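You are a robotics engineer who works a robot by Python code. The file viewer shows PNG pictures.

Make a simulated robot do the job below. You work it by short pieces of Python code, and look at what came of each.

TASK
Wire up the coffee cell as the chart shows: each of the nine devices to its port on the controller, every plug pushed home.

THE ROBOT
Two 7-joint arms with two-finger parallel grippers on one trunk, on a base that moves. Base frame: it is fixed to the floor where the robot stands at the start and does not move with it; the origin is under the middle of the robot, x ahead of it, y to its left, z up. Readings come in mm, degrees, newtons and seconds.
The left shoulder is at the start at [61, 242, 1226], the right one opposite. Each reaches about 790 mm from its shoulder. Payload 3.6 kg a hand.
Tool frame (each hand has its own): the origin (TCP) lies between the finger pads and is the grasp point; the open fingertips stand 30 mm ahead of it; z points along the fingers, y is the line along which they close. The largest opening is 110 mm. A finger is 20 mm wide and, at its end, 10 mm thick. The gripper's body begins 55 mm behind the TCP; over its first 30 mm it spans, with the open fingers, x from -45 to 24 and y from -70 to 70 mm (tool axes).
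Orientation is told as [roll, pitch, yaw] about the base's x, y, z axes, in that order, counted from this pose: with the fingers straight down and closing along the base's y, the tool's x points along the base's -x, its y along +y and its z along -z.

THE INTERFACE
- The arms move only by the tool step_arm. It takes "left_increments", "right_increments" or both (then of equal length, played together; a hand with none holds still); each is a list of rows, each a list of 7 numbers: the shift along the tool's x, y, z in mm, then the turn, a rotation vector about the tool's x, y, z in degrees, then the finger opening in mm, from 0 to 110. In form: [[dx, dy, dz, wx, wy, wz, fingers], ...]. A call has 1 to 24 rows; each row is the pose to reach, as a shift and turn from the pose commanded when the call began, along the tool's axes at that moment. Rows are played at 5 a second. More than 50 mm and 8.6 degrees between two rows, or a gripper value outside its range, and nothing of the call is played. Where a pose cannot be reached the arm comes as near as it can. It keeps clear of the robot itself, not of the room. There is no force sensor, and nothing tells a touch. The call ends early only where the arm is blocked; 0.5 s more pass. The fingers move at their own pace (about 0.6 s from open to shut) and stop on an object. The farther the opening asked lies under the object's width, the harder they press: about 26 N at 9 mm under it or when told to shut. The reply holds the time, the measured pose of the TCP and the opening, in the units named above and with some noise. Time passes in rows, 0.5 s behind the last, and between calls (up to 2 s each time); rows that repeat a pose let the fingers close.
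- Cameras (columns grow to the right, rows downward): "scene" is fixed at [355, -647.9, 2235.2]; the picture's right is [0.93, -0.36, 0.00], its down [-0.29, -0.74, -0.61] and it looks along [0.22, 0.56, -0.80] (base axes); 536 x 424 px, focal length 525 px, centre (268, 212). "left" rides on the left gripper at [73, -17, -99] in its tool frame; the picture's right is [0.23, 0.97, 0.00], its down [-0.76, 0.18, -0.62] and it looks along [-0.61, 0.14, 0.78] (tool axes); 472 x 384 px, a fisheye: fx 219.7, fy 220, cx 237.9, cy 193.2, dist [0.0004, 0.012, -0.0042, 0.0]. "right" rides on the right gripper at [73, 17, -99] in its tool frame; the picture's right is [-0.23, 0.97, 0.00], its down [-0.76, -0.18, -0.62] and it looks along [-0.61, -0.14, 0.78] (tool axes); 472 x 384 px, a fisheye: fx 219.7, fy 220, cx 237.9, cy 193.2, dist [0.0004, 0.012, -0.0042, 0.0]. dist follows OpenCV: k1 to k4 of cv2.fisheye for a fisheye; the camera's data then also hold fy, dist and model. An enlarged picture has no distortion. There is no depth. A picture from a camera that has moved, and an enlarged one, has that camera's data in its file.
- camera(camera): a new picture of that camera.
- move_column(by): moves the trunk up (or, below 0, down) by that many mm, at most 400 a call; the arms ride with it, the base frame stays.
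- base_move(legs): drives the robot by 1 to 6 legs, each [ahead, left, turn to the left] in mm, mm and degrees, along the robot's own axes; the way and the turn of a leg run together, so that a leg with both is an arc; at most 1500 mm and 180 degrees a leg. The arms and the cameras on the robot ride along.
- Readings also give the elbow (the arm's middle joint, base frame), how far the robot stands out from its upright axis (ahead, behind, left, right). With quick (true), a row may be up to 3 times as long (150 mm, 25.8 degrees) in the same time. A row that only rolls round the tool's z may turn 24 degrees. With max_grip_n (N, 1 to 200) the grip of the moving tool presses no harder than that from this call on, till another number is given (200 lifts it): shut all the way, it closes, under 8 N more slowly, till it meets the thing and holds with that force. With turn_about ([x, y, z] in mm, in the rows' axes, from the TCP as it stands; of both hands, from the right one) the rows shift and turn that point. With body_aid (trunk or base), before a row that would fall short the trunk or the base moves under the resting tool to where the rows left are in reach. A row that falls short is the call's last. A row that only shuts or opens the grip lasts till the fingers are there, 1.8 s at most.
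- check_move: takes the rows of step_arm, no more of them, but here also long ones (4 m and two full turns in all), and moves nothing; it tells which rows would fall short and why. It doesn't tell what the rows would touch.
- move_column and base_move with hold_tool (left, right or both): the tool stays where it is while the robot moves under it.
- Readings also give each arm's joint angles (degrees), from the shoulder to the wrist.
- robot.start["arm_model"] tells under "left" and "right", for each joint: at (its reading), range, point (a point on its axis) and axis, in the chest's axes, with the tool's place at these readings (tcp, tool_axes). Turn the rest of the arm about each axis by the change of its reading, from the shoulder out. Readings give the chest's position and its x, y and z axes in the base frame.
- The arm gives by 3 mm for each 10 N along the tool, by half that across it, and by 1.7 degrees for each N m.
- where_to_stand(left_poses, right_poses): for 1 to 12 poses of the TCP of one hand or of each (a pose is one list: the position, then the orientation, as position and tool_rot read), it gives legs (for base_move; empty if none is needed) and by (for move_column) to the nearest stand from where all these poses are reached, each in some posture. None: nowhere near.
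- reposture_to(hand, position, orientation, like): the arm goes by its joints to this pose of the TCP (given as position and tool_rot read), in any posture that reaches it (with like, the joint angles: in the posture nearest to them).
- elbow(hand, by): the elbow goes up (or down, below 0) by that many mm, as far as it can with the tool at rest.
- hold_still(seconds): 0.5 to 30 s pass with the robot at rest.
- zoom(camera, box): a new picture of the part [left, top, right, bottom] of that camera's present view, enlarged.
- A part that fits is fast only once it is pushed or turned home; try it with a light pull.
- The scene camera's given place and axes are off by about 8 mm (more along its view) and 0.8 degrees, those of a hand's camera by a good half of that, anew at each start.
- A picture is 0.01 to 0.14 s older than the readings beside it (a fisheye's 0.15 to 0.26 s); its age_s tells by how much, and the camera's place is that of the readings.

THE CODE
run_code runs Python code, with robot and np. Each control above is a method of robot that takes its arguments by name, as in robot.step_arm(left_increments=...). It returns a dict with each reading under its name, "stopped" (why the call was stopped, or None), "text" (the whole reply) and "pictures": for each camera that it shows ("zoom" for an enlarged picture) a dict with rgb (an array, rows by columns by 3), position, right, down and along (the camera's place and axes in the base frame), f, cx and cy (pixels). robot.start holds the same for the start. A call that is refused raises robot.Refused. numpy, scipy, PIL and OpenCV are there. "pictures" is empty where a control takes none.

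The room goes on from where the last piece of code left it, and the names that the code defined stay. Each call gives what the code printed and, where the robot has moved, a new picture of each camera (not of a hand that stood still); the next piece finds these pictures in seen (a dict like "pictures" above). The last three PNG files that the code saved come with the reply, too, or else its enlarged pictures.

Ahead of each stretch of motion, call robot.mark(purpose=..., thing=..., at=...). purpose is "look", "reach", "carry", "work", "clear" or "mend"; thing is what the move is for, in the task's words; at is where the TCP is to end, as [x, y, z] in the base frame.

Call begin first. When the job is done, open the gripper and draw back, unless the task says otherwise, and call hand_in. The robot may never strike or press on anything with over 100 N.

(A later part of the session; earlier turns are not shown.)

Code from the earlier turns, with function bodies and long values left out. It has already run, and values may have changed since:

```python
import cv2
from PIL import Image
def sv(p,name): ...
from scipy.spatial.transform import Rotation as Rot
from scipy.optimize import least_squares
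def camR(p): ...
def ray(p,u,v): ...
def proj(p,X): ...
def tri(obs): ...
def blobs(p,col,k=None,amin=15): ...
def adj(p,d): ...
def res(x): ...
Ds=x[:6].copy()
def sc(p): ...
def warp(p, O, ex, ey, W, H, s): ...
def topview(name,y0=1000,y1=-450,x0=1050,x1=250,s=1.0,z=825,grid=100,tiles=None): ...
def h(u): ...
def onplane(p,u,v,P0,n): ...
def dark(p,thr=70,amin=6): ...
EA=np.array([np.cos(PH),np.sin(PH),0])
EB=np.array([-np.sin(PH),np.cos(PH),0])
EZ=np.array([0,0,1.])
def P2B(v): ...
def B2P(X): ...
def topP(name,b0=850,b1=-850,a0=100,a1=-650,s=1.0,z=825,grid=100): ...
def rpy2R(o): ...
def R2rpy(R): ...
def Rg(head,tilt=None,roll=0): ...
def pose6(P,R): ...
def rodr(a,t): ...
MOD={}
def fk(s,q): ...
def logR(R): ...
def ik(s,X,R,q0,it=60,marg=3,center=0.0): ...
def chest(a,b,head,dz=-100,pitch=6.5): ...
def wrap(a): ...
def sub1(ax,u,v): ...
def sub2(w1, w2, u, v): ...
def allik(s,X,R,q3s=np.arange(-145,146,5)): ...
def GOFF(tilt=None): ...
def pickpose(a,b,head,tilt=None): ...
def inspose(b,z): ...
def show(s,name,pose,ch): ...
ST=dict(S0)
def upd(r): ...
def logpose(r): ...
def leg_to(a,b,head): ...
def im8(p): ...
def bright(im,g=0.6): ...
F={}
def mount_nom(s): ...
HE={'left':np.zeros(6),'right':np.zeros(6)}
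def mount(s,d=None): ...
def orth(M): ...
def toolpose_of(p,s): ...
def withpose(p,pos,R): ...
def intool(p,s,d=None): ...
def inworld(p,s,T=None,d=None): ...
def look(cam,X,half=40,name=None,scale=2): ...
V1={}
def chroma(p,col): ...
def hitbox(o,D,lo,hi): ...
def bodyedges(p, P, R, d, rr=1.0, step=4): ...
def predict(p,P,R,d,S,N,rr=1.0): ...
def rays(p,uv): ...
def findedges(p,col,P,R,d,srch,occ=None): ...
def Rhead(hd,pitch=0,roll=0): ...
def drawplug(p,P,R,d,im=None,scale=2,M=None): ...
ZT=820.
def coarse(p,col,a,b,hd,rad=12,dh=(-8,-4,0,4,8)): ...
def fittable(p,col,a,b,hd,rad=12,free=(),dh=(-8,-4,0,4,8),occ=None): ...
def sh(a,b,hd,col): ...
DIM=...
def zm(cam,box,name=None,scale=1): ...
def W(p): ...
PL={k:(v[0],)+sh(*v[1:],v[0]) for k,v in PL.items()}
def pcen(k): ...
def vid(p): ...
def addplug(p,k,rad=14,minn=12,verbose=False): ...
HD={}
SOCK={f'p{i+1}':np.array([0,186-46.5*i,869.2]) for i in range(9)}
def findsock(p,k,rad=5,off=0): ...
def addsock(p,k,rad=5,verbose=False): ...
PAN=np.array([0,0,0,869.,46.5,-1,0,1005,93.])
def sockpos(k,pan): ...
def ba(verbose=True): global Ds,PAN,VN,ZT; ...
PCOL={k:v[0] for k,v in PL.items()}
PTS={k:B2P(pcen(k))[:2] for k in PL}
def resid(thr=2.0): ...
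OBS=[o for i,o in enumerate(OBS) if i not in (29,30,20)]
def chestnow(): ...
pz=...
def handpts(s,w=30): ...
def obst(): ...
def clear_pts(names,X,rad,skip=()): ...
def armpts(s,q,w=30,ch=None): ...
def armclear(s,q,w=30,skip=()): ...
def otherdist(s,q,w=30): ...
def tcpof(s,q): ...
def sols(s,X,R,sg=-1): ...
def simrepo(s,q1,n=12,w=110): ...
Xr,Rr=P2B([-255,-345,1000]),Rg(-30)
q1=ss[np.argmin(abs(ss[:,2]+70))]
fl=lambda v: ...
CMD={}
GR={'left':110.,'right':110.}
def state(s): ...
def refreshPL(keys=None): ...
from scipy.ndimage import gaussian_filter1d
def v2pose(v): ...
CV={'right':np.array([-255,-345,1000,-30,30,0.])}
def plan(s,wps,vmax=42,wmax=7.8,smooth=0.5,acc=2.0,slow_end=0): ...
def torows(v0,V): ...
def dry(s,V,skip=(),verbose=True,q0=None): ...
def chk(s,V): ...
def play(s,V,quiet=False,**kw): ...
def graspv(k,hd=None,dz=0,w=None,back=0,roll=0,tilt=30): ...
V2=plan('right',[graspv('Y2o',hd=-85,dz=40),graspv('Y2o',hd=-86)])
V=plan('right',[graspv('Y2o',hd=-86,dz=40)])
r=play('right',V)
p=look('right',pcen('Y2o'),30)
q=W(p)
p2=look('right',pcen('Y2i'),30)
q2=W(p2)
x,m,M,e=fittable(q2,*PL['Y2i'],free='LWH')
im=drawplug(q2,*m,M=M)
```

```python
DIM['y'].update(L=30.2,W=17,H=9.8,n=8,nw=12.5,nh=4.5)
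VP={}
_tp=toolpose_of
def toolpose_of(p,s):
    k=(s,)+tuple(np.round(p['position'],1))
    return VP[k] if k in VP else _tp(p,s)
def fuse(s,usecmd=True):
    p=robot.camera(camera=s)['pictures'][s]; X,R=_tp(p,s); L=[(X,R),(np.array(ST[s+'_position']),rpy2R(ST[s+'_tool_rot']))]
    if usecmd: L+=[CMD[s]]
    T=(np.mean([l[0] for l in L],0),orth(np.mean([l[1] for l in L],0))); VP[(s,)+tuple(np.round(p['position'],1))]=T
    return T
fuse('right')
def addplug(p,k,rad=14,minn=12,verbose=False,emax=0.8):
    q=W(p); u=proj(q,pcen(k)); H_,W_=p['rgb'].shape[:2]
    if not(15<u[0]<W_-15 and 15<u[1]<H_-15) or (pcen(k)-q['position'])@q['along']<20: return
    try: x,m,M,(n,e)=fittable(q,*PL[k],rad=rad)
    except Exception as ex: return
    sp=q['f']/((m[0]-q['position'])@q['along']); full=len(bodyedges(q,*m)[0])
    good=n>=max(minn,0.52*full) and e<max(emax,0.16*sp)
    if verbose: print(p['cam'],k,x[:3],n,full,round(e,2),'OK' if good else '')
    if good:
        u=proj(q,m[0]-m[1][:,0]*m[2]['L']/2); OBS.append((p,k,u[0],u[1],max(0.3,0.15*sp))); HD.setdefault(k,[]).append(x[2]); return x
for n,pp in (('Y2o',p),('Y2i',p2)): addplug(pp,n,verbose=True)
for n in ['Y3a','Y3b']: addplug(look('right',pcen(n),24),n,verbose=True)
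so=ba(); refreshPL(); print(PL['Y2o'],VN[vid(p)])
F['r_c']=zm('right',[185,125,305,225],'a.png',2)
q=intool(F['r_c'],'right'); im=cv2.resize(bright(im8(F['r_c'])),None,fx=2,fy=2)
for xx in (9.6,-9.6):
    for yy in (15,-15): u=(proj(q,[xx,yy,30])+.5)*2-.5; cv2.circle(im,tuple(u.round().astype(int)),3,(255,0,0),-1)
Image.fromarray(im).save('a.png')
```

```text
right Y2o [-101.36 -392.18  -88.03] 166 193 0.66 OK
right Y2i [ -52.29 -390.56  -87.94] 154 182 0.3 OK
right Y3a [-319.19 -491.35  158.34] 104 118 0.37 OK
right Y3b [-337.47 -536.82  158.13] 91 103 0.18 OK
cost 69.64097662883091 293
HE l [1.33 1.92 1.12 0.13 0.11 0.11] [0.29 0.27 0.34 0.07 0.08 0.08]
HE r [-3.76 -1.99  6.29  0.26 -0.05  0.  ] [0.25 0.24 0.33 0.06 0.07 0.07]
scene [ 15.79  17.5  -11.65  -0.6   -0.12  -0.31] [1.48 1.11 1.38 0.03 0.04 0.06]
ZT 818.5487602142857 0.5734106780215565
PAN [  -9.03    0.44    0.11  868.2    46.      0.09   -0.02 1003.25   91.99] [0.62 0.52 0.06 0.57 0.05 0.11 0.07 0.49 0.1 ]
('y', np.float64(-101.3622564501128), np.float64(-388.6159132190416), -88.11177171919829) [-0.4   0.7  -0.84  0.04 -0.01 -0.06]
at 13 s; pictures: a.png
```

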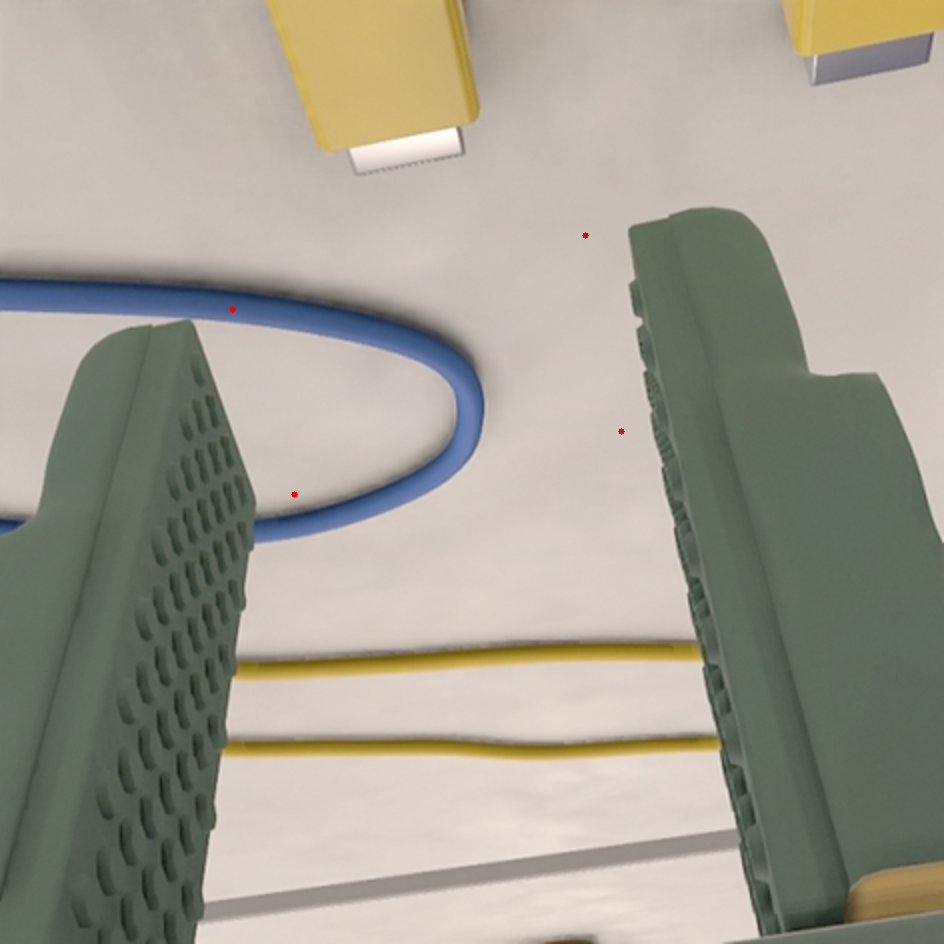

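```python
FO={'right':[('r_a',658,175,10,-55),('r_a',779,394,-10,-55),('r_b',145,270,10,55),('r_b',136,503,-10,55),('r_c',190,319,10,-14.95),('r_c',255,501,-10,-14.95),('r_c',628,227,10,14.95)],
    'left':[('l_a',797,255,10,-55),('l_a',802,482,-10,-55),('l_b',303,167,10,55),('l_b',189,379,-10,55)]}
FP=np.array([9.6,0,1.,30,0])  # half width, gap offset (each side), gain, tip z, x centre
def ba(verbose=True,fsig=(.5,5,.1,2,1),usef=True):
    global Ds,ZT,PAN,VN,FP
    views=sorted({vid(o[0]) for o in OBS if o[0]['cam']!='scene'}); pn=sorted({o[1] for o in OBS if o[1] not in SOCK})
    vi={v:i for i,v in enumerate(views)}; TP={vid(o[0]):toolpose_of(o[0],o[0]['cam']) for o in OBS if o[0]['cam']!='scene'}
    x0=np.r_[HE['left'],HE['right'],Ds,ZT,PAN,FP,np.zeros(6*len(views)),np.ravel([PTS[k] for k in pn])]; o1=33; o2=o1+6*len(views)
    G={}
    for o in OBS: G.setdefault(vid(o[0]),[]).append(o)
    GA={v:np.array([[o[0]['f'],o[0]['cx'],o[0]['cy'],o[2],o[3],o[4]] for o in os_]) for v,os_ in G.items()}
    vs=np.array([[.5,.5,.5,.08,.08,.08] if v in VP else [.8,.8,.8,.1,.1,.1] for v in views])
    def rs(x):
        he={'left':x[:6],'right':x[6:12]}; out=[]; PP={k:P2B([*x[o2+2*i:o2+2*i+2],x[18]+DIM[PCOL[k]]['H']/2]) for i,k in enumerate(pn)}
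        PP.update({k:P2B(sockpos(k,x[19:28])) for k in SOCK}); mt={s:mount(s,he[s]) for s in he}
        for v,os_ in G.items():
            p=os_[0][0]; s=p['cam']
            if s=='scene': q=adj(p,x[12:18]); pos,Rc=q['position'],camR(q)
            else:
                n=x[o1+6*vi[v]:o1+6*vi[v]+6]; X,R=TP[v]; R=Rot.from_rotvec(np.radians(n[3:])).as_matrix()@R; pos=X+n[:3]+R@mt[s][0]; Rc=R@mt[s][1]
            c=(np.array([PP[o[1]] for o in os_])-pos)@Rc; A=GA[v]
            out.append(((c[:,:2]/c[:,2:]*A[:,:1]+A[:,1:3]-A[:,3:5])/A[:,5:]).ravel())
        f=x[28:33]
        for s in FO: out.append(np.ravel([(proj(withpose(F[k],*mt[s]),[xx/10*f[0]+f[4],yy*f[2]+np.sign(yy)*f[1],f[3]])-[h(u),h(v)])/(1.2 if usef else 1e4) for k,u,v,xx,yy in FO[s]]))
        out+=[x[:6]/[7,5,7,.4,.4,.4],x[6:12]/[7,5,7,.4,.4,.4],x[12:18]/[10,12,14,.6,.6,.6],(x[o1:o2].reshape(-1,6)/vs).ravel(),(f-[9.6,0,1,30,0])/fsig]
        return np.concatenate(out)
    so=least_squares(rs,x0,loss='soft_l1',f_scale=2,x_scale='jac',max_nfev=25); x=so.x; sd=np.sqrt(np.diag(np.linalg.inv(so.jac.T@so.jac)))
    HE['left'],HE['right'],Ds,ZT,PAN,FP=x[:6].copy(),x[6:12].copy(),x[12:18].copy(),x[18],x[19:28].copy(),x[28:33].copy()
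    for k in SOCK: SOCK[k]=sockpos(k,PAN)
    for i,k in enumerate(pn): PTS[k]=x[o2+2*i:o2+2*i+2]
    VN={v:x[o1+6*i:o1+6*i+6] for v,i in vi.items()}
    if verbose:
        print('cost',so.cost,len(so.fun)); print('HE l',x[:6],sd[:6]); print('HE r',x[6:12],sd[6:12]); print('scene',Ds,sd[12:18]); print('ZT',ZT,sd[18]); print('PAN',PAN,sd[19:28]); print('FP',FP,sd[28:33])
    return so
so=ba(usef=False); so=ba()
for v in VN: print(v[0],VN[v])
```

```text
cost 55.67021724275571 303
HE l [-1.39  0.03  0.62  0.1   0.15  0.17] [1.43 1.31 2.2  0.08 0.08 0.11]
HE r [-4.04 -2.76  5.74  0.25 -0.05  0.12] [1.08 0.92 2.08 0.06 0.07 0.1 ]
scene [ 15.29  18.91 -13.52  -0.6   -0.12  -0.43] [1.69 1.4  2.56 0.03 0.04 0.09]
ZT 819.8476376423512 2.303356678362323
PAN [  -9.13   -1.57   -0.    869.38   45.89    0.1     0.   1004.11   91.77] [1.1  1.23 0.09 2.28 0.07 0.11 0.07 2.21 0.15]
FP [ 9.6  0.   1.  30.  -0. ] [0.5 5.  0.1 2.  1. ]
cost 64.33361062908043 303
HE l [ 1.38  1.85 -1.61  0.12  0.11  0.12] [0.68 0.31 1.28 0.07 0.08 0.07]
HE r [-4.   -1.89  3.99  0.25 -0.06  0.01] [0.67 0.24 1.24 0.06 0.07 0.06]
scene [15.62 18.2  -9.74 -0.6  -0.13 -0.31] [1.47 1.16 1.59 0.03 0.04 0.06]
ZT 821.2624970424556 1.4352242194696048
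PAN [  -9.18    0.6     0.11  870.92   45.98    0.07   -0.01 1005.9    91.93] [0.65 0.61 0.06 1.42 0.05 0.11 0.07 1.34 0.11]
FP [ 9.6   4.92  0.92 27.98 -0.41] [0.12 0.18 0.01 1.64 0.92]
left [-0.14  0.26 -0.03 -0.01 -0.01  0.07]
left [ 1.79 -0.06 -0.37 -0.05 -0.1   0.04]
left [ 1.09 -0.29 -0.18 -0.03  0.1  -0.04]
right [-0.17 -0.52 -0.11 -0.2  -0.06  0.23]
right [-2.81 -0.97  0.25  0.01 -0.02  0.01]
right [ 0.12  0.77  0.45 -0.1   0.12 -0.02]
right [ 0.31  0.37  0.93  0.34 -0.12  0.03]
right [-0.37  0.12 -0.31  0.04 -0.02 -0.06]
at 13 s; pictures: none, as the robot has not moved
```

```python
pn_=zm('right',[185,125,305,225]); print(pn_['age_s'],F['r_c']['age_s'],np.abs(im8(pn_).astype(int)-im8(F['r_c'])).mean())
a_=r['pictures']['right']; b_=robot.camera(camera='right')['pictures']['right']; print(a_['age_s'],b_['age_s'],a_['position'],b_['position'])
Image.fromarray(np.hstack([cv2.resize(bright(im8(k))[110:270,130:350],None,fx=4,fy=4,interpolation=cv2.INTER_CUBIC) for k in (a_,b_)])).save('a.png')
pz=zm('right',[120,140,360,300]); Image.fromarray(cv2.resize(bright(im8(pz)),None,fx=2,fy=2,interpolation=cv2.INTER_CUBIC)).save('b.png')
look('scene',CMD['right'][0],44,'c.png');
```

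```text
0.249 0.249 0.9276189792205305
Traceback (most recent call last):
  File "code34", line 3, in <module>
    a_=r['pictures']['right']; b_=robot.camera(camera='right')['pictures']['right']; print(a_['age_s'],b_['age_s'],a_['position'],b_['position'])
       ~~~~~~~~~~~~~^^^^^^^^^
KeyError: 'right'
at 13 s; pictures: 418_zoom.png
```

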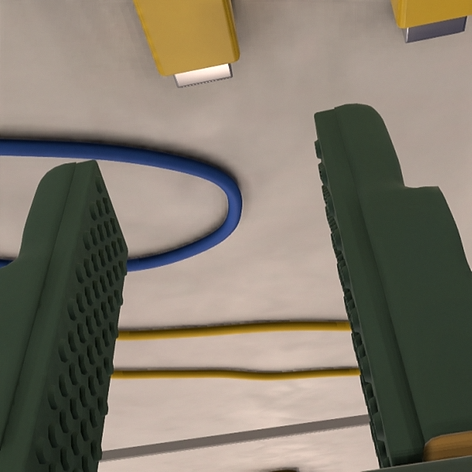

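```python
r=upd(robot.hold_still(seconds=0.5)); state('right')
pn2=zm('right',[185,125,305,225]); print(pn2['age_s'],pn2['position'],pn_['position'])
Image.fromarray(np.hstack([cv2.resize(bright(im8(k)),None,fx=2,fy=2,interpolation=cv2.INTER_CUBIC) for k in (pn_,pn2)])).save('a.png')
```

```text
right t=13.4 P=[-102.14 -361.01  889.7 ] w=29.9 q=[  89   47  -81   83  103 -131  167] chest z 1121.6 err(panel)=[-0.94  0.26  0.46] rot=[-0.09  0.24 -0.05]
0.226 [839.8 103.9 938.5] [839.9 103.8 938.4]
at 13 s; pictures: scene, a.png
```

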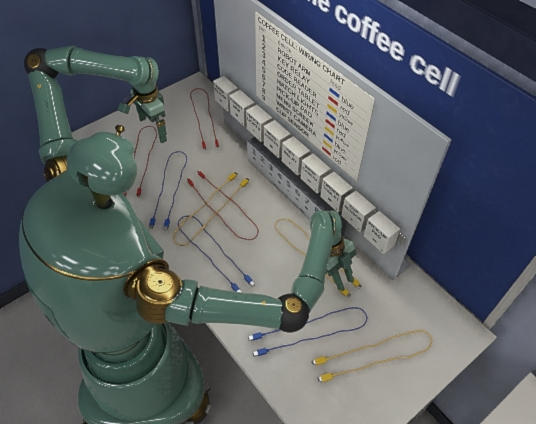

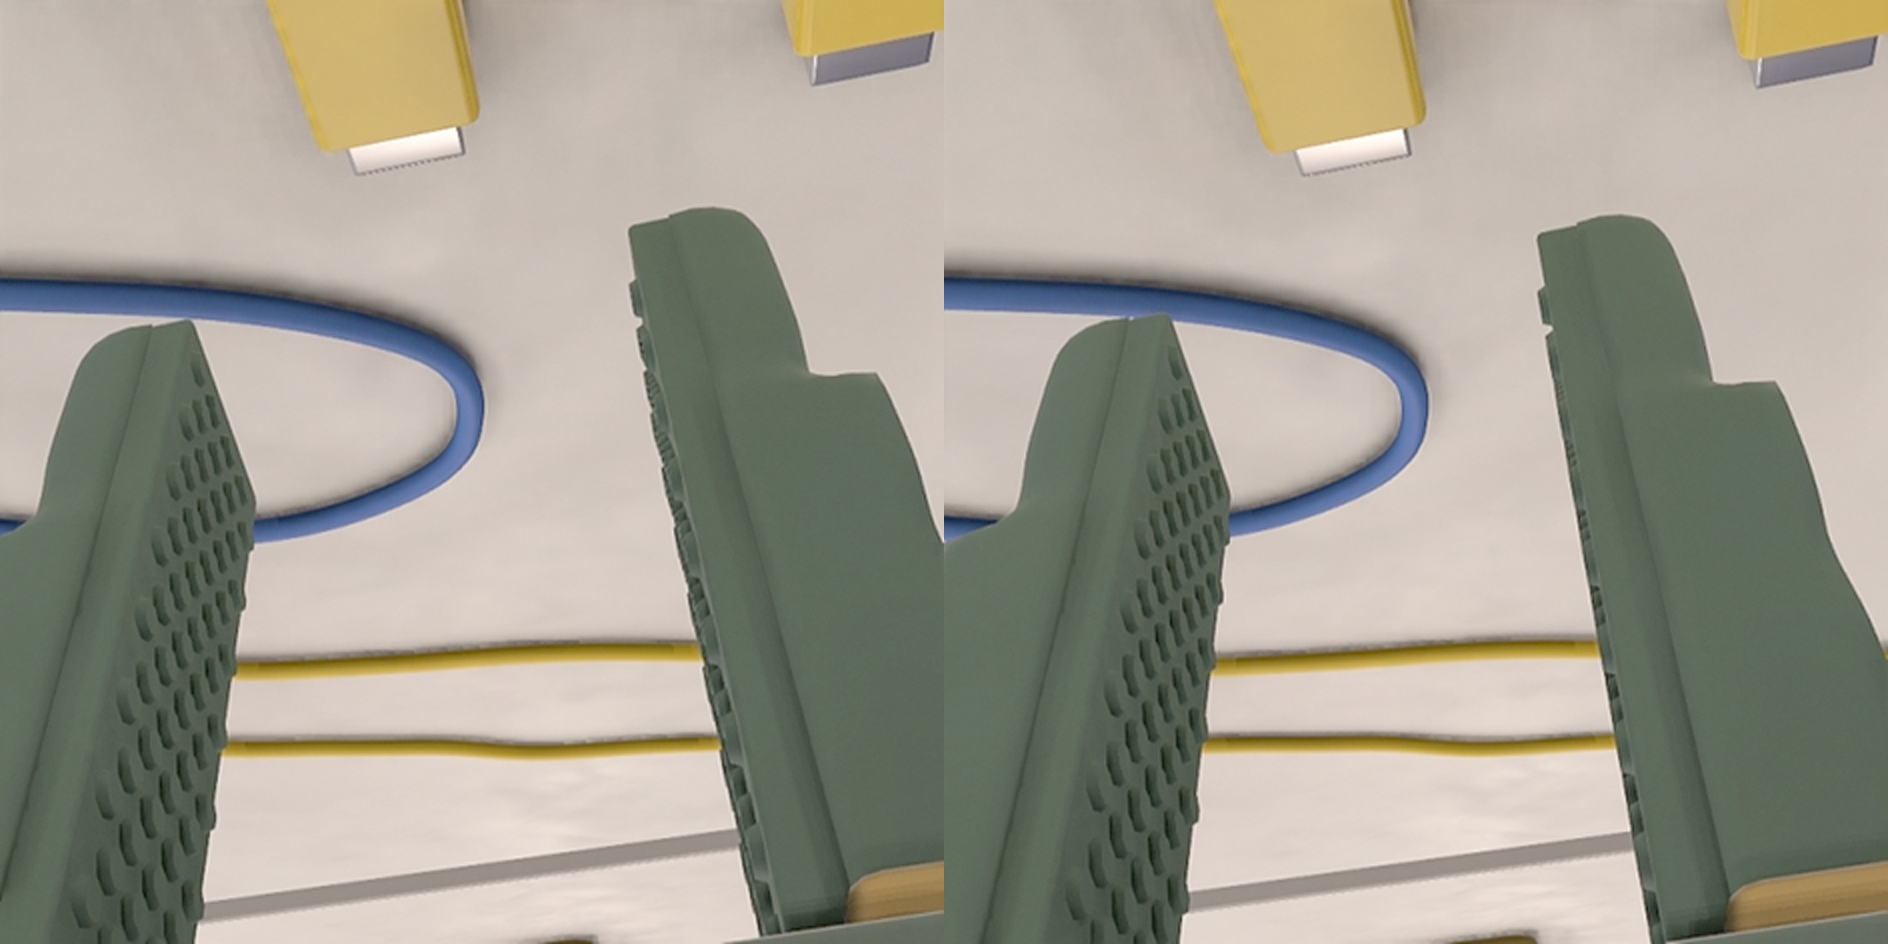

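```python
F['r_c']=pn2
FO['right']=FO['right'][:4]+[('r_c',223,313,10,-14.95),('r_c',285,495,-10,-14.95),('r_c',592,235,10,14.95)]
FP=np.array([9.6,0.5,1.,30,0])
_ba=ba
ba=lambda verbose=True:_ba(verbose,fsig=(.5,2,.002,0.7,0.3))
so=ba(); refreshPL(); print(PL['Y2o'],VN[vid(p)])
fuse('right'); p=look('right',pcen('Y2o'),30); q=W(p)
x,m,M,e=fittable(q,*PL['Y2o'],free='LWH'); print(x,e)
x,m,M,e=fittable(q,*PL['Y2o'],free='z'); print(x,e)
Image.fromarray(np.zeros((4,4,3),np.uint8)).save('a.png')
```

```text
cost 65.79963291245653 303
HE l [ 2.26  1.66 -0.88  0.11  0.11  0.09] [0.4  0.26 0.7  0.07 0.08 0.07]
HE r [-3.13 -1.78  4.79  0.25 -0.07 -0.01] [0.39 0.19 0.68 0.06 0.07 0.06]
scene [ 15.17  17.82 -10.09  -0.6   -0.14  -0.28] [1.44 1.11 1.47 0.03 0.04 0.06]
ZT 820.2554898919518 0.8323895825468003
PAN [  -9.57    1.06    0.14  869.97   46.      0.04   -0.   1005.02   91.97] [0.63 0.54 0.06 0.83 0.05 0.11 0.06 0.78 0.1 ]
FP [ 9.68  0.84  1.   29.84 -0.19] [0.07 0.16 0.   0.64 0.3 ]
('y', np.float64(-101.6186978112844), np.float64(-387.9781576235249), -88.11177171919829) [-0.6  -0.03 -0.22  0.04 -0.01 -0.06]
[-100.72 -388.65  -88.01  820.26   29.67   16.65    9.56] (166, 0.5704495295651695)
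[-100.87 -391.39  -88.    817.86   30.2    16.99    9.8 ] (167, 0.5369102750300279)
at 13 s; pictures: none, as the robot has not moved
```

```python
PL['Y2o']=('y',-101.0,-389.5,-88.0)
g=graspv('Y2o',hd=-87.5,dz=-1); print(g)
V=plan('right',[g],vmax=20); Vc=g.copy(); Vc[6]=0
V=np.r_[V,[Vc]]; dry('right',V)
r=play('right',V)
fuse('right')
p=look('right',pcen('Y2o'),45,'a.png')
```

```text
[-102.08 -361.56  851.54  -87.5    30.      0.     31.  ]
rows 5 ikerr 0.2 margin 5 qend [  85   46  -81   81   97 -125  166] other 497 {'table': (0.3, 'tip', 3), 'devs': (41.0, 'body', 0), 'ctrl': (57.2, 'cam', 3)}
right t=15.0 P=[-102.19 -360.48  850.  ] w=15.9 q=[  85   45  -81   81   97 -125  165] chest z 1121.7 err(panel)=[-0.11  1.08 -1.54] rot=[-0.15  0.13 -0.  ]
at 15 s; pictures: scene, right, a.png
```

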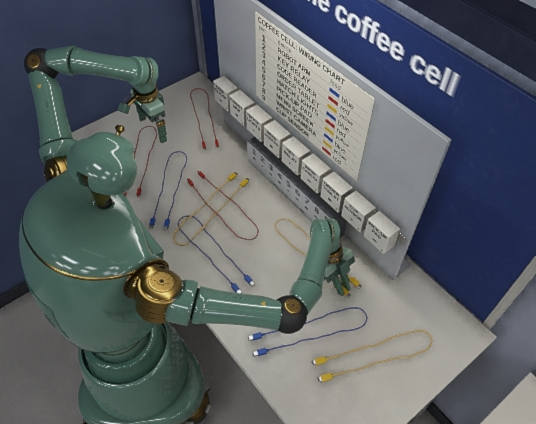

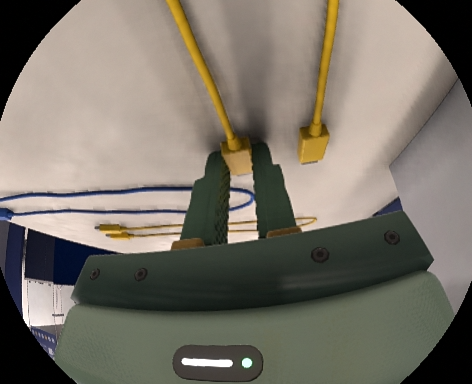

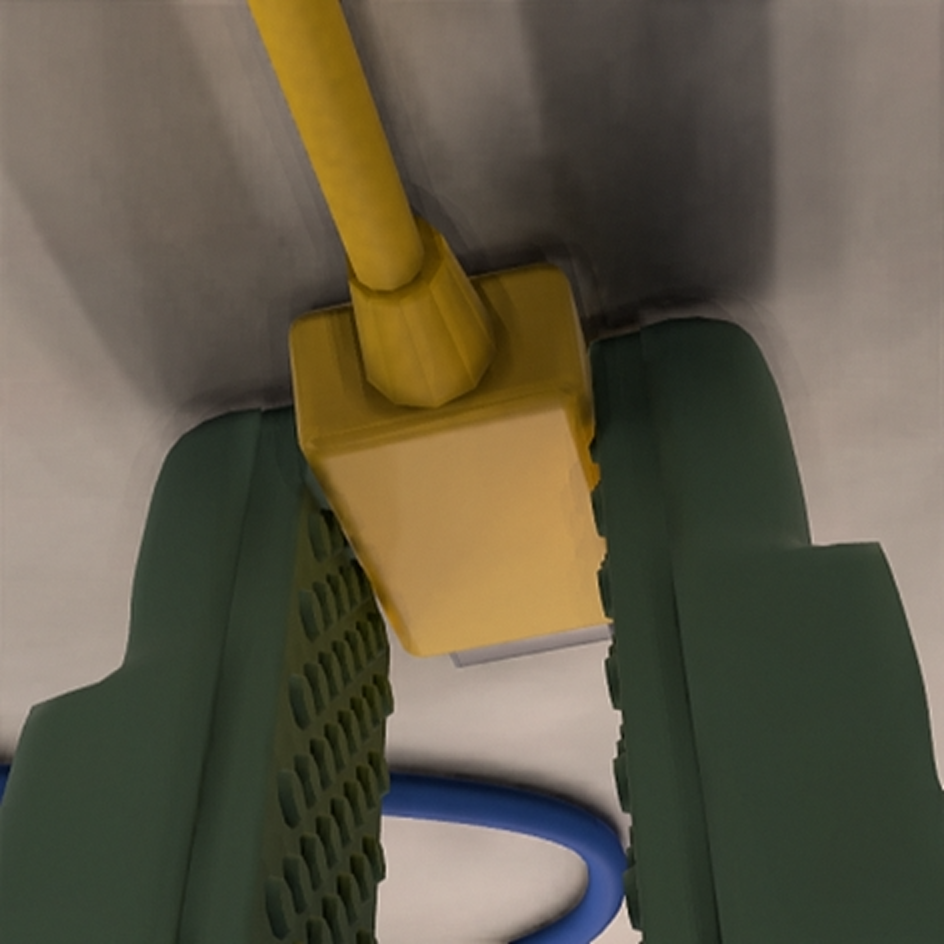

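```python
def RP(tilt=30): return Rg(0,tilt).T@Rhead(0)   # plug axes in the tool frame
def plug_in_tool(x,tilt=30):
    R0_=RP(tilt); return R0_@x[:3],R0_@Rot.from_euler('xyz',x[3:6],degrees=True).as_matrix()
def mkocc(s,w):
    sg=-1 if s=='left' else 1
    def occ(p,uv,X):
        D=rays(p,uv); lo=np.array([-11,w/2-1.3,-60.]); hi=np.array([11,w/2+14,31.])
        if sg<0: lo[1],hi[1]=-hi[1],-lo[1]
        hit,tn=hitbox(p['position'],D,lo,hi); return hit&(tn<np.linalg.norm(X-p['position'],axis=1)+4)
    return occ
def fithand(p,s,col,x0,sig=(4,.4,4,.5,3,.5),free=(),tilt=30,srch=(3,1.5,0.8)):
    q=intool(p,s); d=DIM[col]; x0=np.r_[x0,[d[k] for k in 'LWH']]; x=x0.copy(); xp=x0.copy(); xp[[1,3,5]]=0
    sg=np.r_[sig,[1 if k in free else .001 for k in 'LWH']]; occ=mkocc(s,d['W'])
    def un(x): return plug_in_tool(x,tilt)+(dict(d,L=x[6],W=x[7],H=x[8]),)
    sp=q['f']/150
    for sr in srch:
        S,N,M=findedges(q,col,*un(x),sr*sp,occ)
        so=least_squares(lambda x:np.r_[((predict(q,*un(x),S,N)-M)*N).sum(1)/(0.15*sp),(x-xp)/sg],x,loss='soft_l1'); x=so.x
    return x,un(x),M,(len(S),round(float(np.sqrt(np.mean(so.fun[:len(S)]**2))*0.15),3)),q
x0=np.array([28,0,-(851.0-819.5-4.9),0,0,0.])
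for sig,fr in (((4,.4,4,.5,3,.5),''),((4,.4,.3,.5,.05,.5),'LWH')):
    x,m,M,e,q=fithand(p,'right','y',x0,sig,fr); print(x,e)
Image.fromarray(drawplug(q,*m,M=M)).save('a.png')
x_,m_,M_,e_=fittable(W(look('right',pcen('Y2i'),30)),*PL['Y2i'],free='LWH'); print(x_,e_)
addplug(look('right',pcen('Y2i'),30),'Y2i',verbose=True); so=ba()
```

```text
[ 29.21  -0.15 -27.22   0.16   0.2   -0.24  30.2   17.     9.8 ] (61, 0.036)
[ 28.24  -0.05 -26.6    0.    -0.    -0.26  30.04  16.91   9.56] (61, 0.029)
[ -53.18 -386.17  -88.06  820.26   29.61   16.65    9.43] (162, 0.22628145441393463)
right Y2i [ -53.14 -386.31  -87.99] 161 201 0.26 OK
cost 65.91137327120573 311
HE l [ 2.24  1.66 -0.84  0.11  0.1   0.09] [0.4  0.26 0.69 0.07 0.08 0.07]
HE r [-3.16 -1.79  4.83  0.25 -0.07 -0.01] [0.38 0.19 0.67 0.06 0.07 0.06]
scene [15.22 17.72 -9.97 -0.6  -0.14 -0.28] [1.44 1.08 1.43 0.03 0.04 0.06]
ZT 820.1814278299532 0.7595580877034834
PAN [  -9.43    1.08    0.15  869.91   46.      0.04   -0.   1004.98   91.98] [0.55 0.54 0.06 0.76 0.05 0.11 0.06 0.72 0.1 ]
FP [ 9.67  0.83  1.   29.85 -0.2 ] [0.07 0.15 0.   0.63 0.3 ]
at 15 s; pictures: a.png
```

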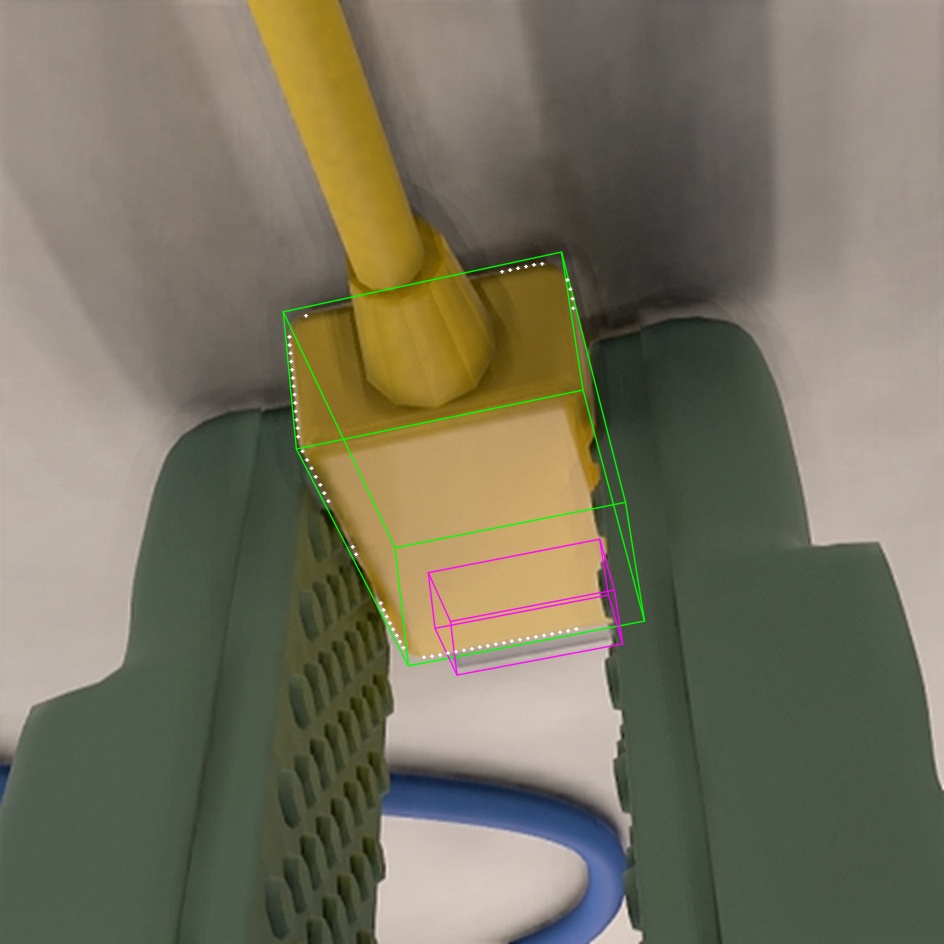

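```python
DIM['y'].update(L=29.65,W=16.65,H=9.5,n=8.5)
xh,m,M,e,q=fithand(p,'right','y',x0); print(xh,e)
def insv(k,xh,gap,w=0,tilt=30):
    # TCP vector that puts the plug's shoulder 'gap' mm before socket k, along the panel normal
    hd=PAN[2]-xh[5]; v=np.array([0,0,0,hd,tilt+xh[4],0,w]); P,R=plug_in_tool(xh,tilt); X,Rt=v2pose(v)
    off=B2P(X+Rt@P)-v[:3]; t=np.radians(PAN[2]); v[:3]=SOCK[k]-gap*np.array([np.cos(t),np.sin(t),0])-off; return v
def wp(v,**k):
    v=np.array(v,float).copy()
    if len(v)==6: v=np.r_[v,0]
    for n,d in k.items(): v['abzhtrw'.index(n)]+=d
    return v
s='right'; xn=xh.copy(); xn[3:6]=0
tv=insv('p6',xn,22); print(tv)
c0=np.r_[CV[s],0]
V=plan(s,[wp(c0,z=45,a=-5),[-150,-200,930,-45,30,0,0],wp(tv,a=-45,z=5),tv],vmax=36,smooth=0.8); dry(s,V); print(chk(s,V)['text'])
robot.mark(purpose='carry',thing='yellow lead, plug for port 6',at=fl(P2B(tv[:3])))
r=play(s,V); fuse(s)
X,R=CMD[s]; p=look(s,X+R@plug_in_tool(xh)[0],45,'a.png')
```

```text
[ 26.46   0.13 -25.67   0.14   0.07  -0.29  29.65  16.65   9.5 ] (61, 0.023)
[-57.77 -45.18 895.58   0.15  30.     0.     0.  ]
rows 16 ikerr 0.1 margin 3 qend [  79   20  -69   90   75 -106   95] other 266 {'table': (8.2, 'tip', 0), 'devs': (38.6, 'box', 15), 'ctrl': (24.7, 'tip', 15)}
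every row is in reach
right t=18.7 P=[-57.88 -46.08 897.1 ] w=16.0 q=[  82   21  -71   91   77 -106   96] chest z 1117.2 err(panel)=[-0.11 -0.9   1.52] rot=[ 0.03 -0.1   0.15]
at 19 s; pictures: scene, right, a.png
```

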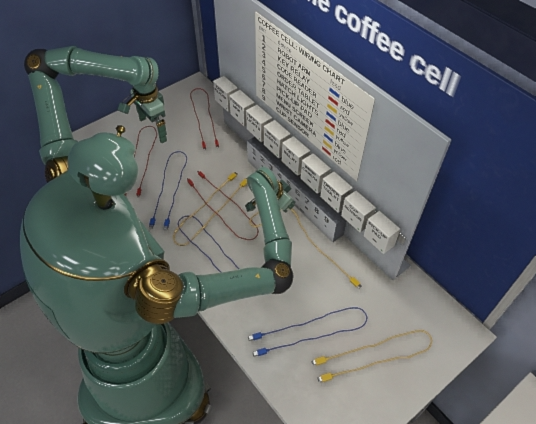

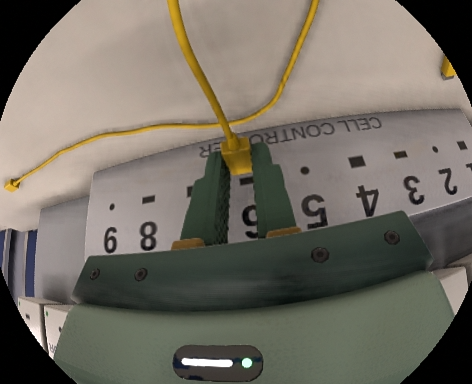

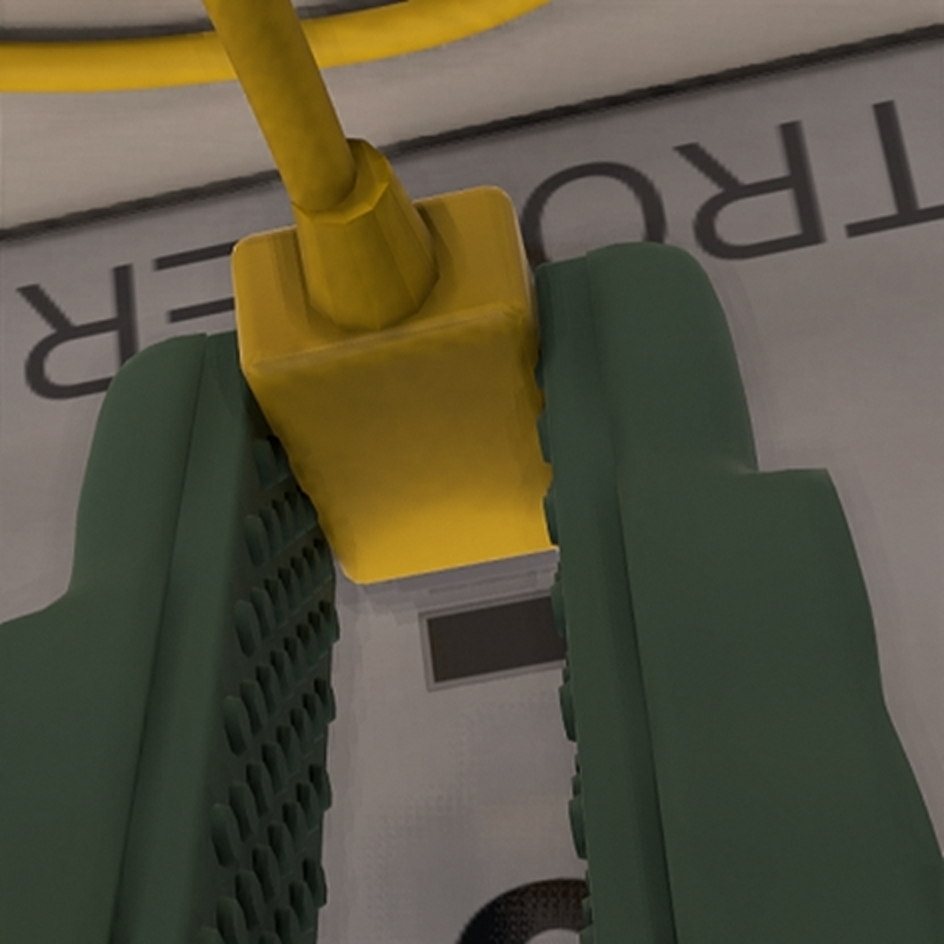

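```python
def localize(s,keys,add=True,verbose=True,half=24):
    n0=len(OBS)
    for k in keys: addsock(look(s,P2B(SOCK[k]),half),k,4)
    os_=OBS[n0:]
    if not add: del OBS[n0:]
    p=os_[0][0]; X,R=toolpose_of(p,s)
    def T(n): return X+n[:3],Rot.from_rotvec(np.radians(n[3:])).as_matrix()@R
    def rs(n): return np.r_[np.ravel([(proj(inworld(o[0],s,T(n)),P2B(SOCK[o[1]]))-o[2:4])/o[4] for o in os_]),n/[1.,1,1,.12,.12,.12]]
    so=least_squares(rs,np.zeros(6),loss='soft_l1',f_scale=2); Xn,Rn=T(so.x)
    if verbose: print('loc',[o[1] for o in os_],'rms',round(float(np.sqrt(np.mean(so.fun[:-6]**2))),2),'true-cmd',B2P(Xn)-B2P(CMD[s][0]),np.degrees(logR(Rn@CMD[s][1].T))@np.array([EA,EB,EZ]).T)
    return Xn,Rn
def plugrel(T,xh,k,col,tilt=30):
    P,R=plug_in_tool(xh,tilt); Pw=T[0]+T[1]@P; Rw=T[1]@R; Rs=Rhead(PAN[2]); S=P2B(SOCK[k])
    sho=(Pw-S)@Rs; tip=(Pw+Rw[:,0]*DIM[col]['n']-S)@Rs; ang=Rot.from_matrix(Rs.T@Rw).as_euler('xyz',degrees=True)
    return sho,tip,ang
T=localize(s,['p2','p3','p4','p5','p8','p9'])
so=ba()
T=localize(s,['p2','p3','p4','p5','p8','p9'],add=False)
xh2,m,M,e,q=fithand(p,s,'y',xh[:6],sig=(1,.4,1,.5,3,.5)); print(xh2,e)
print(plugrel(T,xh2,'p6','y'))
def overlay(p,s,T,xh,k,col,name,M=None,tilt=30):
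    q=inworld(p,s,T); P,R=plug_in_tool(xh,tilt); im=drawplug(q,T[0]+T[1]@P,T[1]@R,DIM[col],M=M)
    ew,eh={'b':(13.7,9.7),'r':(7,7),'y':(14,6.1)}[col]
    uv=(proj(q,P2B(SOCK[k]+np.array([[0,a*ew/2,b*eh/2] for a,b in((1,1),(1,-1),(-1,-1),(-1,1))])))+.5)*2-.5
    cv2.polylines(im,[(uv*16).astype(np.int32)],True,(0,255,255),1,cv2.LINE_AA,4); Image.fromarray(im).save(name)
overlay(p,s,T,xh2,'p6','y','a.png',M)
look('scene',P2B(SOCK['p6']+[-25,0,0]),44,'b.png');
```

```text
loc ['p2', 'p3', 'p4', 'p5', 'p8', 'p9'] rms 0.36 true-cmd [-2.84  0.3   1.2 ] [-0.15 -0.06  0.02]
cost 76.22561810710161 329
HE l [ 2.26  1.66 -1.36  0.11  0.11  0.1 ] [0.39 0.25 0.68 0.07 0.08 0.07]
HE r [-3.1  -1.64  4.26  0.28 -0.06  0.01] [0.36 0.17 0.66 0.05 0.07 0.06]
scene [15.07 17.63 -8.57 -0.61 -0.14 -0.31] [1.45 1.05 1.38 0.03 0.04 0.05]
ZT 820.4292941723197 0.7309849349531777
PAN [  -8.88    1.04    0.12  870.1    46.03    0.06    0.01 1005.26   92.04] [0.52 0.4  0.05 0.72 0.05 0.11 0.06 0.68 0.1 ]
FP [ 9.69  0.88  1.   29.49 -0.23] [0.07 0.15 0.   0.66 0.3 ]
loc ['p2', 'p3', 'p4', 'p5', 'p8', 'p9'] rms 0.49 true-cmd [-2.04  0.2   0.99] [-0.13 -0.06  0.03]
[ 26.13  -0.04 -25.33   0.13   0.03  -0.43  29.65  16.65   9.5 ] (68, 0.062)
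(array([-24.87,   0.05,   1.17]), array([-16.37,  -0.01,   1.18]), array([-0.01, -0.03, -0.38]))
at 19 s; pictures: a.png, b.png
```

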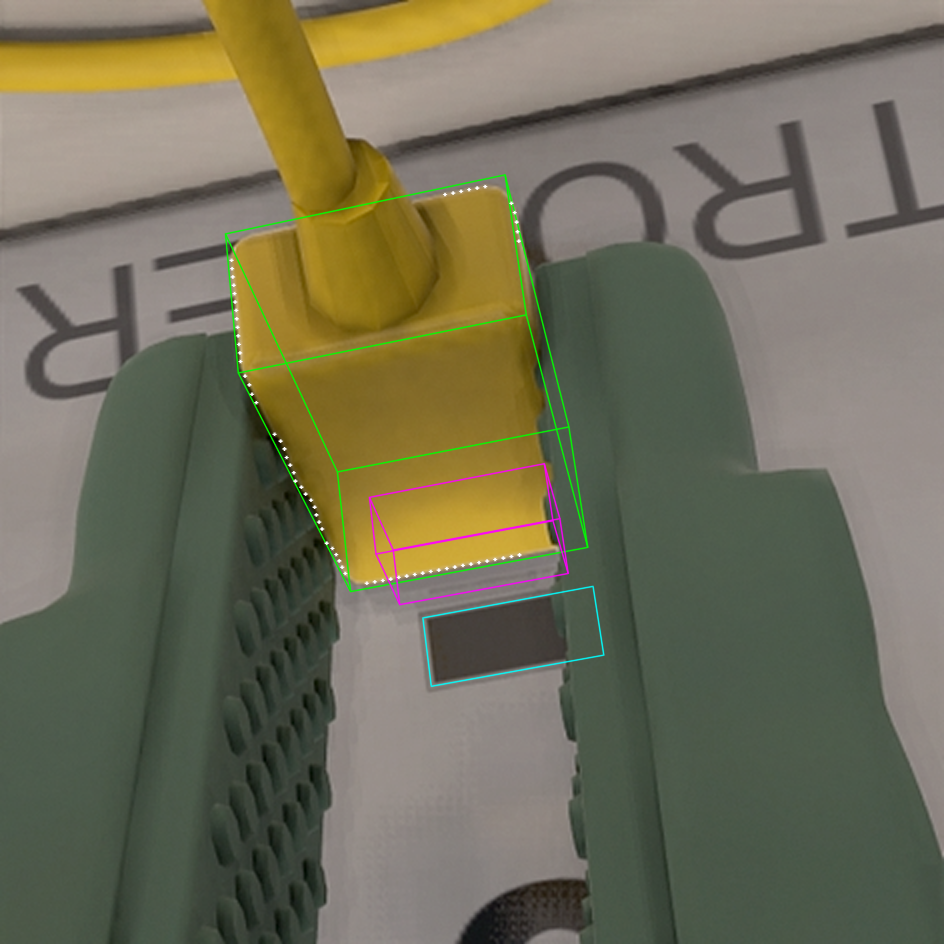

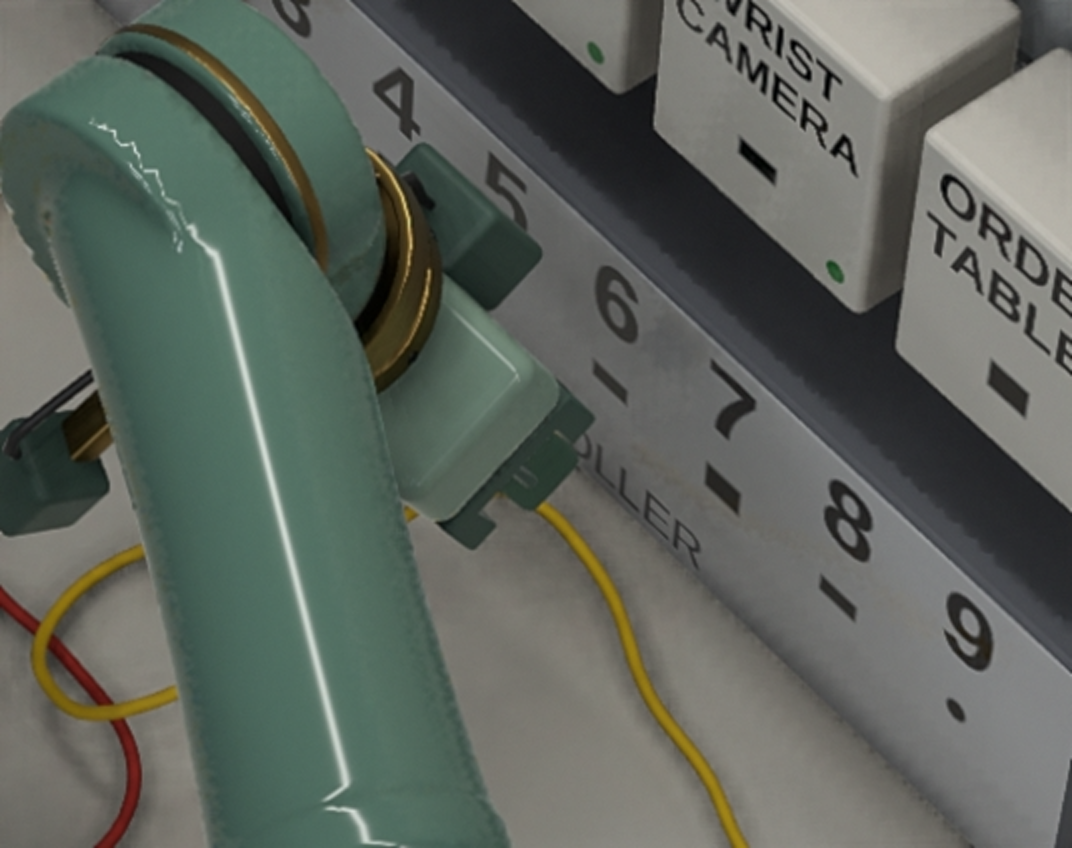

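```python
def corr(s,T,xh,k,col,tilt=30,angles=True):
    # commanded vector at which the plug's shoulder is exactly on socket k
    sho,tip,ang=plugrel(T,xh,k,col,tilt); v=np.r_[CV[s],0.]; P,R=plug_in_tool(xh,tilt)
    X,Rt=v2pose(v); sh0=B2P(X+Rt@P); v2=v.copy()
    if angles:
        v2[3]-=0.7*ang[2]; v2[4]+=ang[1]; ang2=np.array([0,0,0.3*ang[2]])
    else: ang2=ang
    X2,R2=v2pose(v2); v2[:3]+=sh0-B2P(X2+R2@P)
    n=DIM[col]['n']*0.6
    v2[:3]-=sho+[0,n*np.radians(ang2[2]),-n*np.radians(ang2[1])]; return v2
home=corr(s,T,xh2,'p6','y'); print(home,CV[s])
def along(home,g,w=0): v=home.copy(); t=np.radians(PAN[2]); v[0]-=g*np.cos(t); v[1]-=g*np.sin(t); v[6]=w; return v
robot.mark(purpose='work',thing='yellow plug into port 6',at=fl(P2B(home[:3])))
V=np.array([along(home,g) for g in (21,15,11,8.5,6.5,4.5)]); V[0,1:6]=(V[0,1:6]+CV[s][1:6])/2
r=play(s,V); fuse(s,False)
T=localize(s,['p2','p3','p4','p5','p8','p9'],add=False)
X,R=CMD[s]; p=look(s,X+R@plug_in_tool(xh)[0],45)
xh3,m,M,e,q=fithand(p,s,'y',xh2[:6],sig=(1,.4,1,.5,3,.5)); print(xh3,e); print(plugrel(T,xh3,'p6','y'))
overlay(p,s,T,xh3,'p6','y','a.png',M)
```

```text
[-32.89 -45.34 894.42   0.41  29.97   0.     0.  ] [-57.77 -45.18 895.58   0.15  30.     0.  ]
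right t=20.1 P=[-40.76 -45.12 894.7 ] w=15.9 q=[  82   19  -70   85   76 -103   91] chest z 1117.7 err(panel)=[-3.37  0.23  0.28] rot=[-0.19  0.01 -0.01]
loc ['p2', 'p3', 'p4', 'p5', 'p8', 'p9'] rms 0.37 true-cmd [-3.74  0.53  0.58] [-0.22  0.05 -0.14]
[ 25.81   0.16 -24.55  -0.06  -1.73  -0.21  29.65  16.65   9.5 ] (70, 0.053)
(array([-6.56,  0.37,  0.31]), array([1.93, 0.37, 0.55]), array([-0.28, -1.65, -0.05]))
at 20 s; pictures: scene, right, a.png
```

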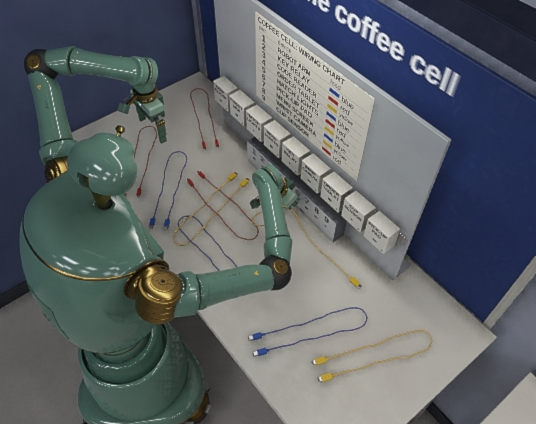

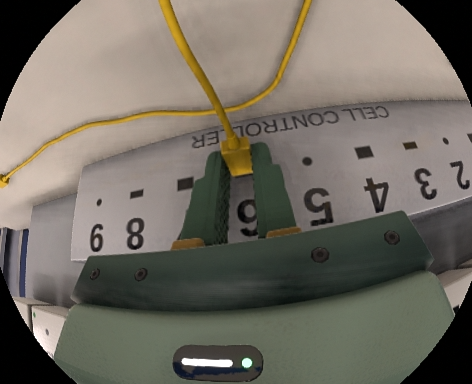

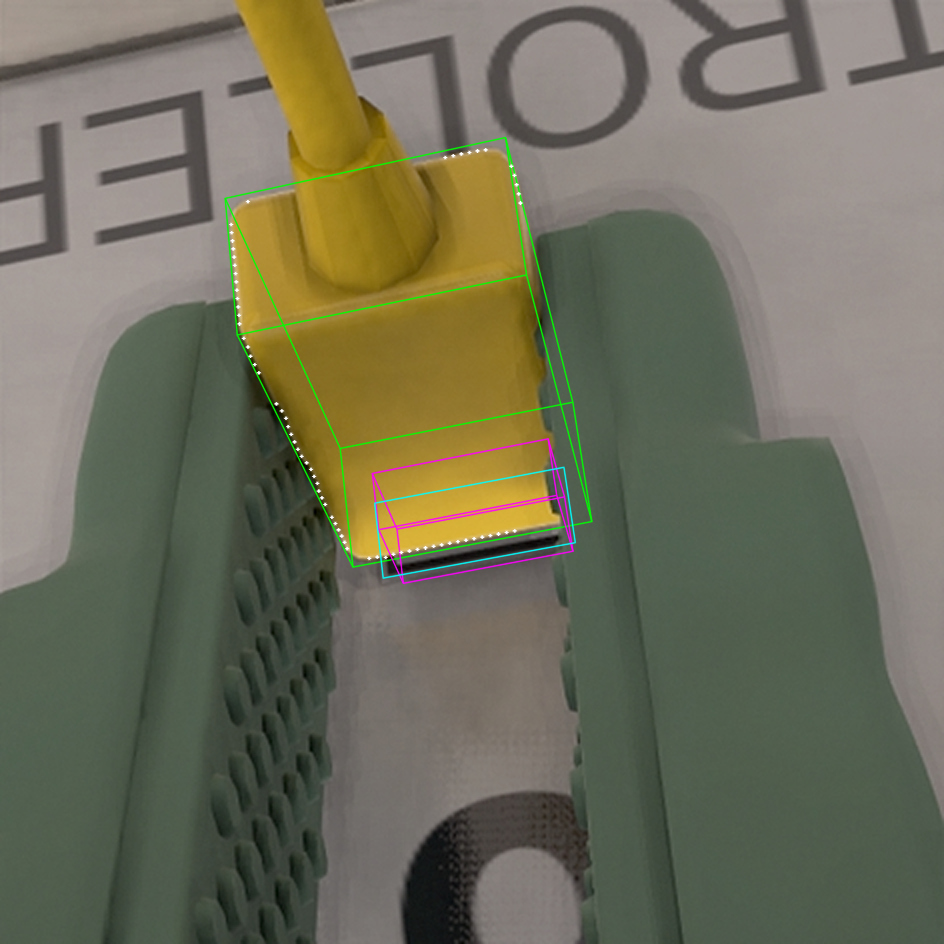

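```python
def rect(p,k,zoff,s_=0.05):
    q=W(p); x,m,M,e=fittable(q,*PL[k],free='LWH'); P,R,d=m
    o,ok=warp(q,P+R@[-8,12,zoff],R[:,0],-R[:,1],int(26/s_),int(24/s_),s_); o=bright(o,0.8)
    for i in range(-8,19,2): cv2.line(o,(int((i+8)/s_),0),(int((i+8)/s_),25 if i%10 else 480),(0,255,0),1)
    for i in range(-12,13,2): cv2.line(o,(495,int((i+12)/s_)),(520,int((i+12)/s_)),(0,255,0),1)
    print(k,x,e); return o
ob=[o for o in OBS if o[1]=='Y3b' and o[0]['cam']=='right']
ims=[rect(V1['b'],'B2b',4),rect(V1['r'],'R2b',0),rect(V1['r'],'R2a',0)]
ims2=[rect(look('scene',pcen('Y2i'),44),'Y2i',2.2),rect(ob[-1][0],'Y3b',2.2),rect(ob[-2][0],'Y3b',2.2)]
Image.fromarray(np.vstack([np.hstack(ims),np.hstack(ims2)])).save('a.png')
pz=look(s,T[0]+T[1]@plug_in_tool(xh3)[0],20); Image.fromarray(cv2.resize(bright(im8(pz)),None,fx=2,fy=2,interpolation=cv2.INTER_CUBIC)).save('b.png')
pz=look(s,P2B(SOCK['p8']),20); Image.fromarray(cv2.resize(bright(im8(pz)),None,fx=2,fy=2,interpolation=cv2.INTER_CUBIC)).save('c.png')
```

```text
B2b [-350.49 -177.71  -89.47  820.43   25.31   14.53   13.69] (63, 0.5579872617122237)
R2b [-227.69  277.67   85.56  820.43   26.55   11.85   11.32] (52, 0.07975622267147425)
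R2a [-179.24  284.21   93.55  820.43   26.52   11.98   10.97] (47, 0.0711155160648428)
Y2i [ -53.08 -386.68  -87.96  820.43   29.65   16.36    9.58] (28, 0.04989341347290652)
Y3b [-333.41 -530.51  158.07  820.43   29.92   17.1     9.66] (91, 0.167175408469336)
Y3b [-334.37 -529.84  158.06  820.43   29.68   16.57    9.66] (83, 0.06124323412481314)
at 20 s; pictures: a.png, b.png, c.png
```

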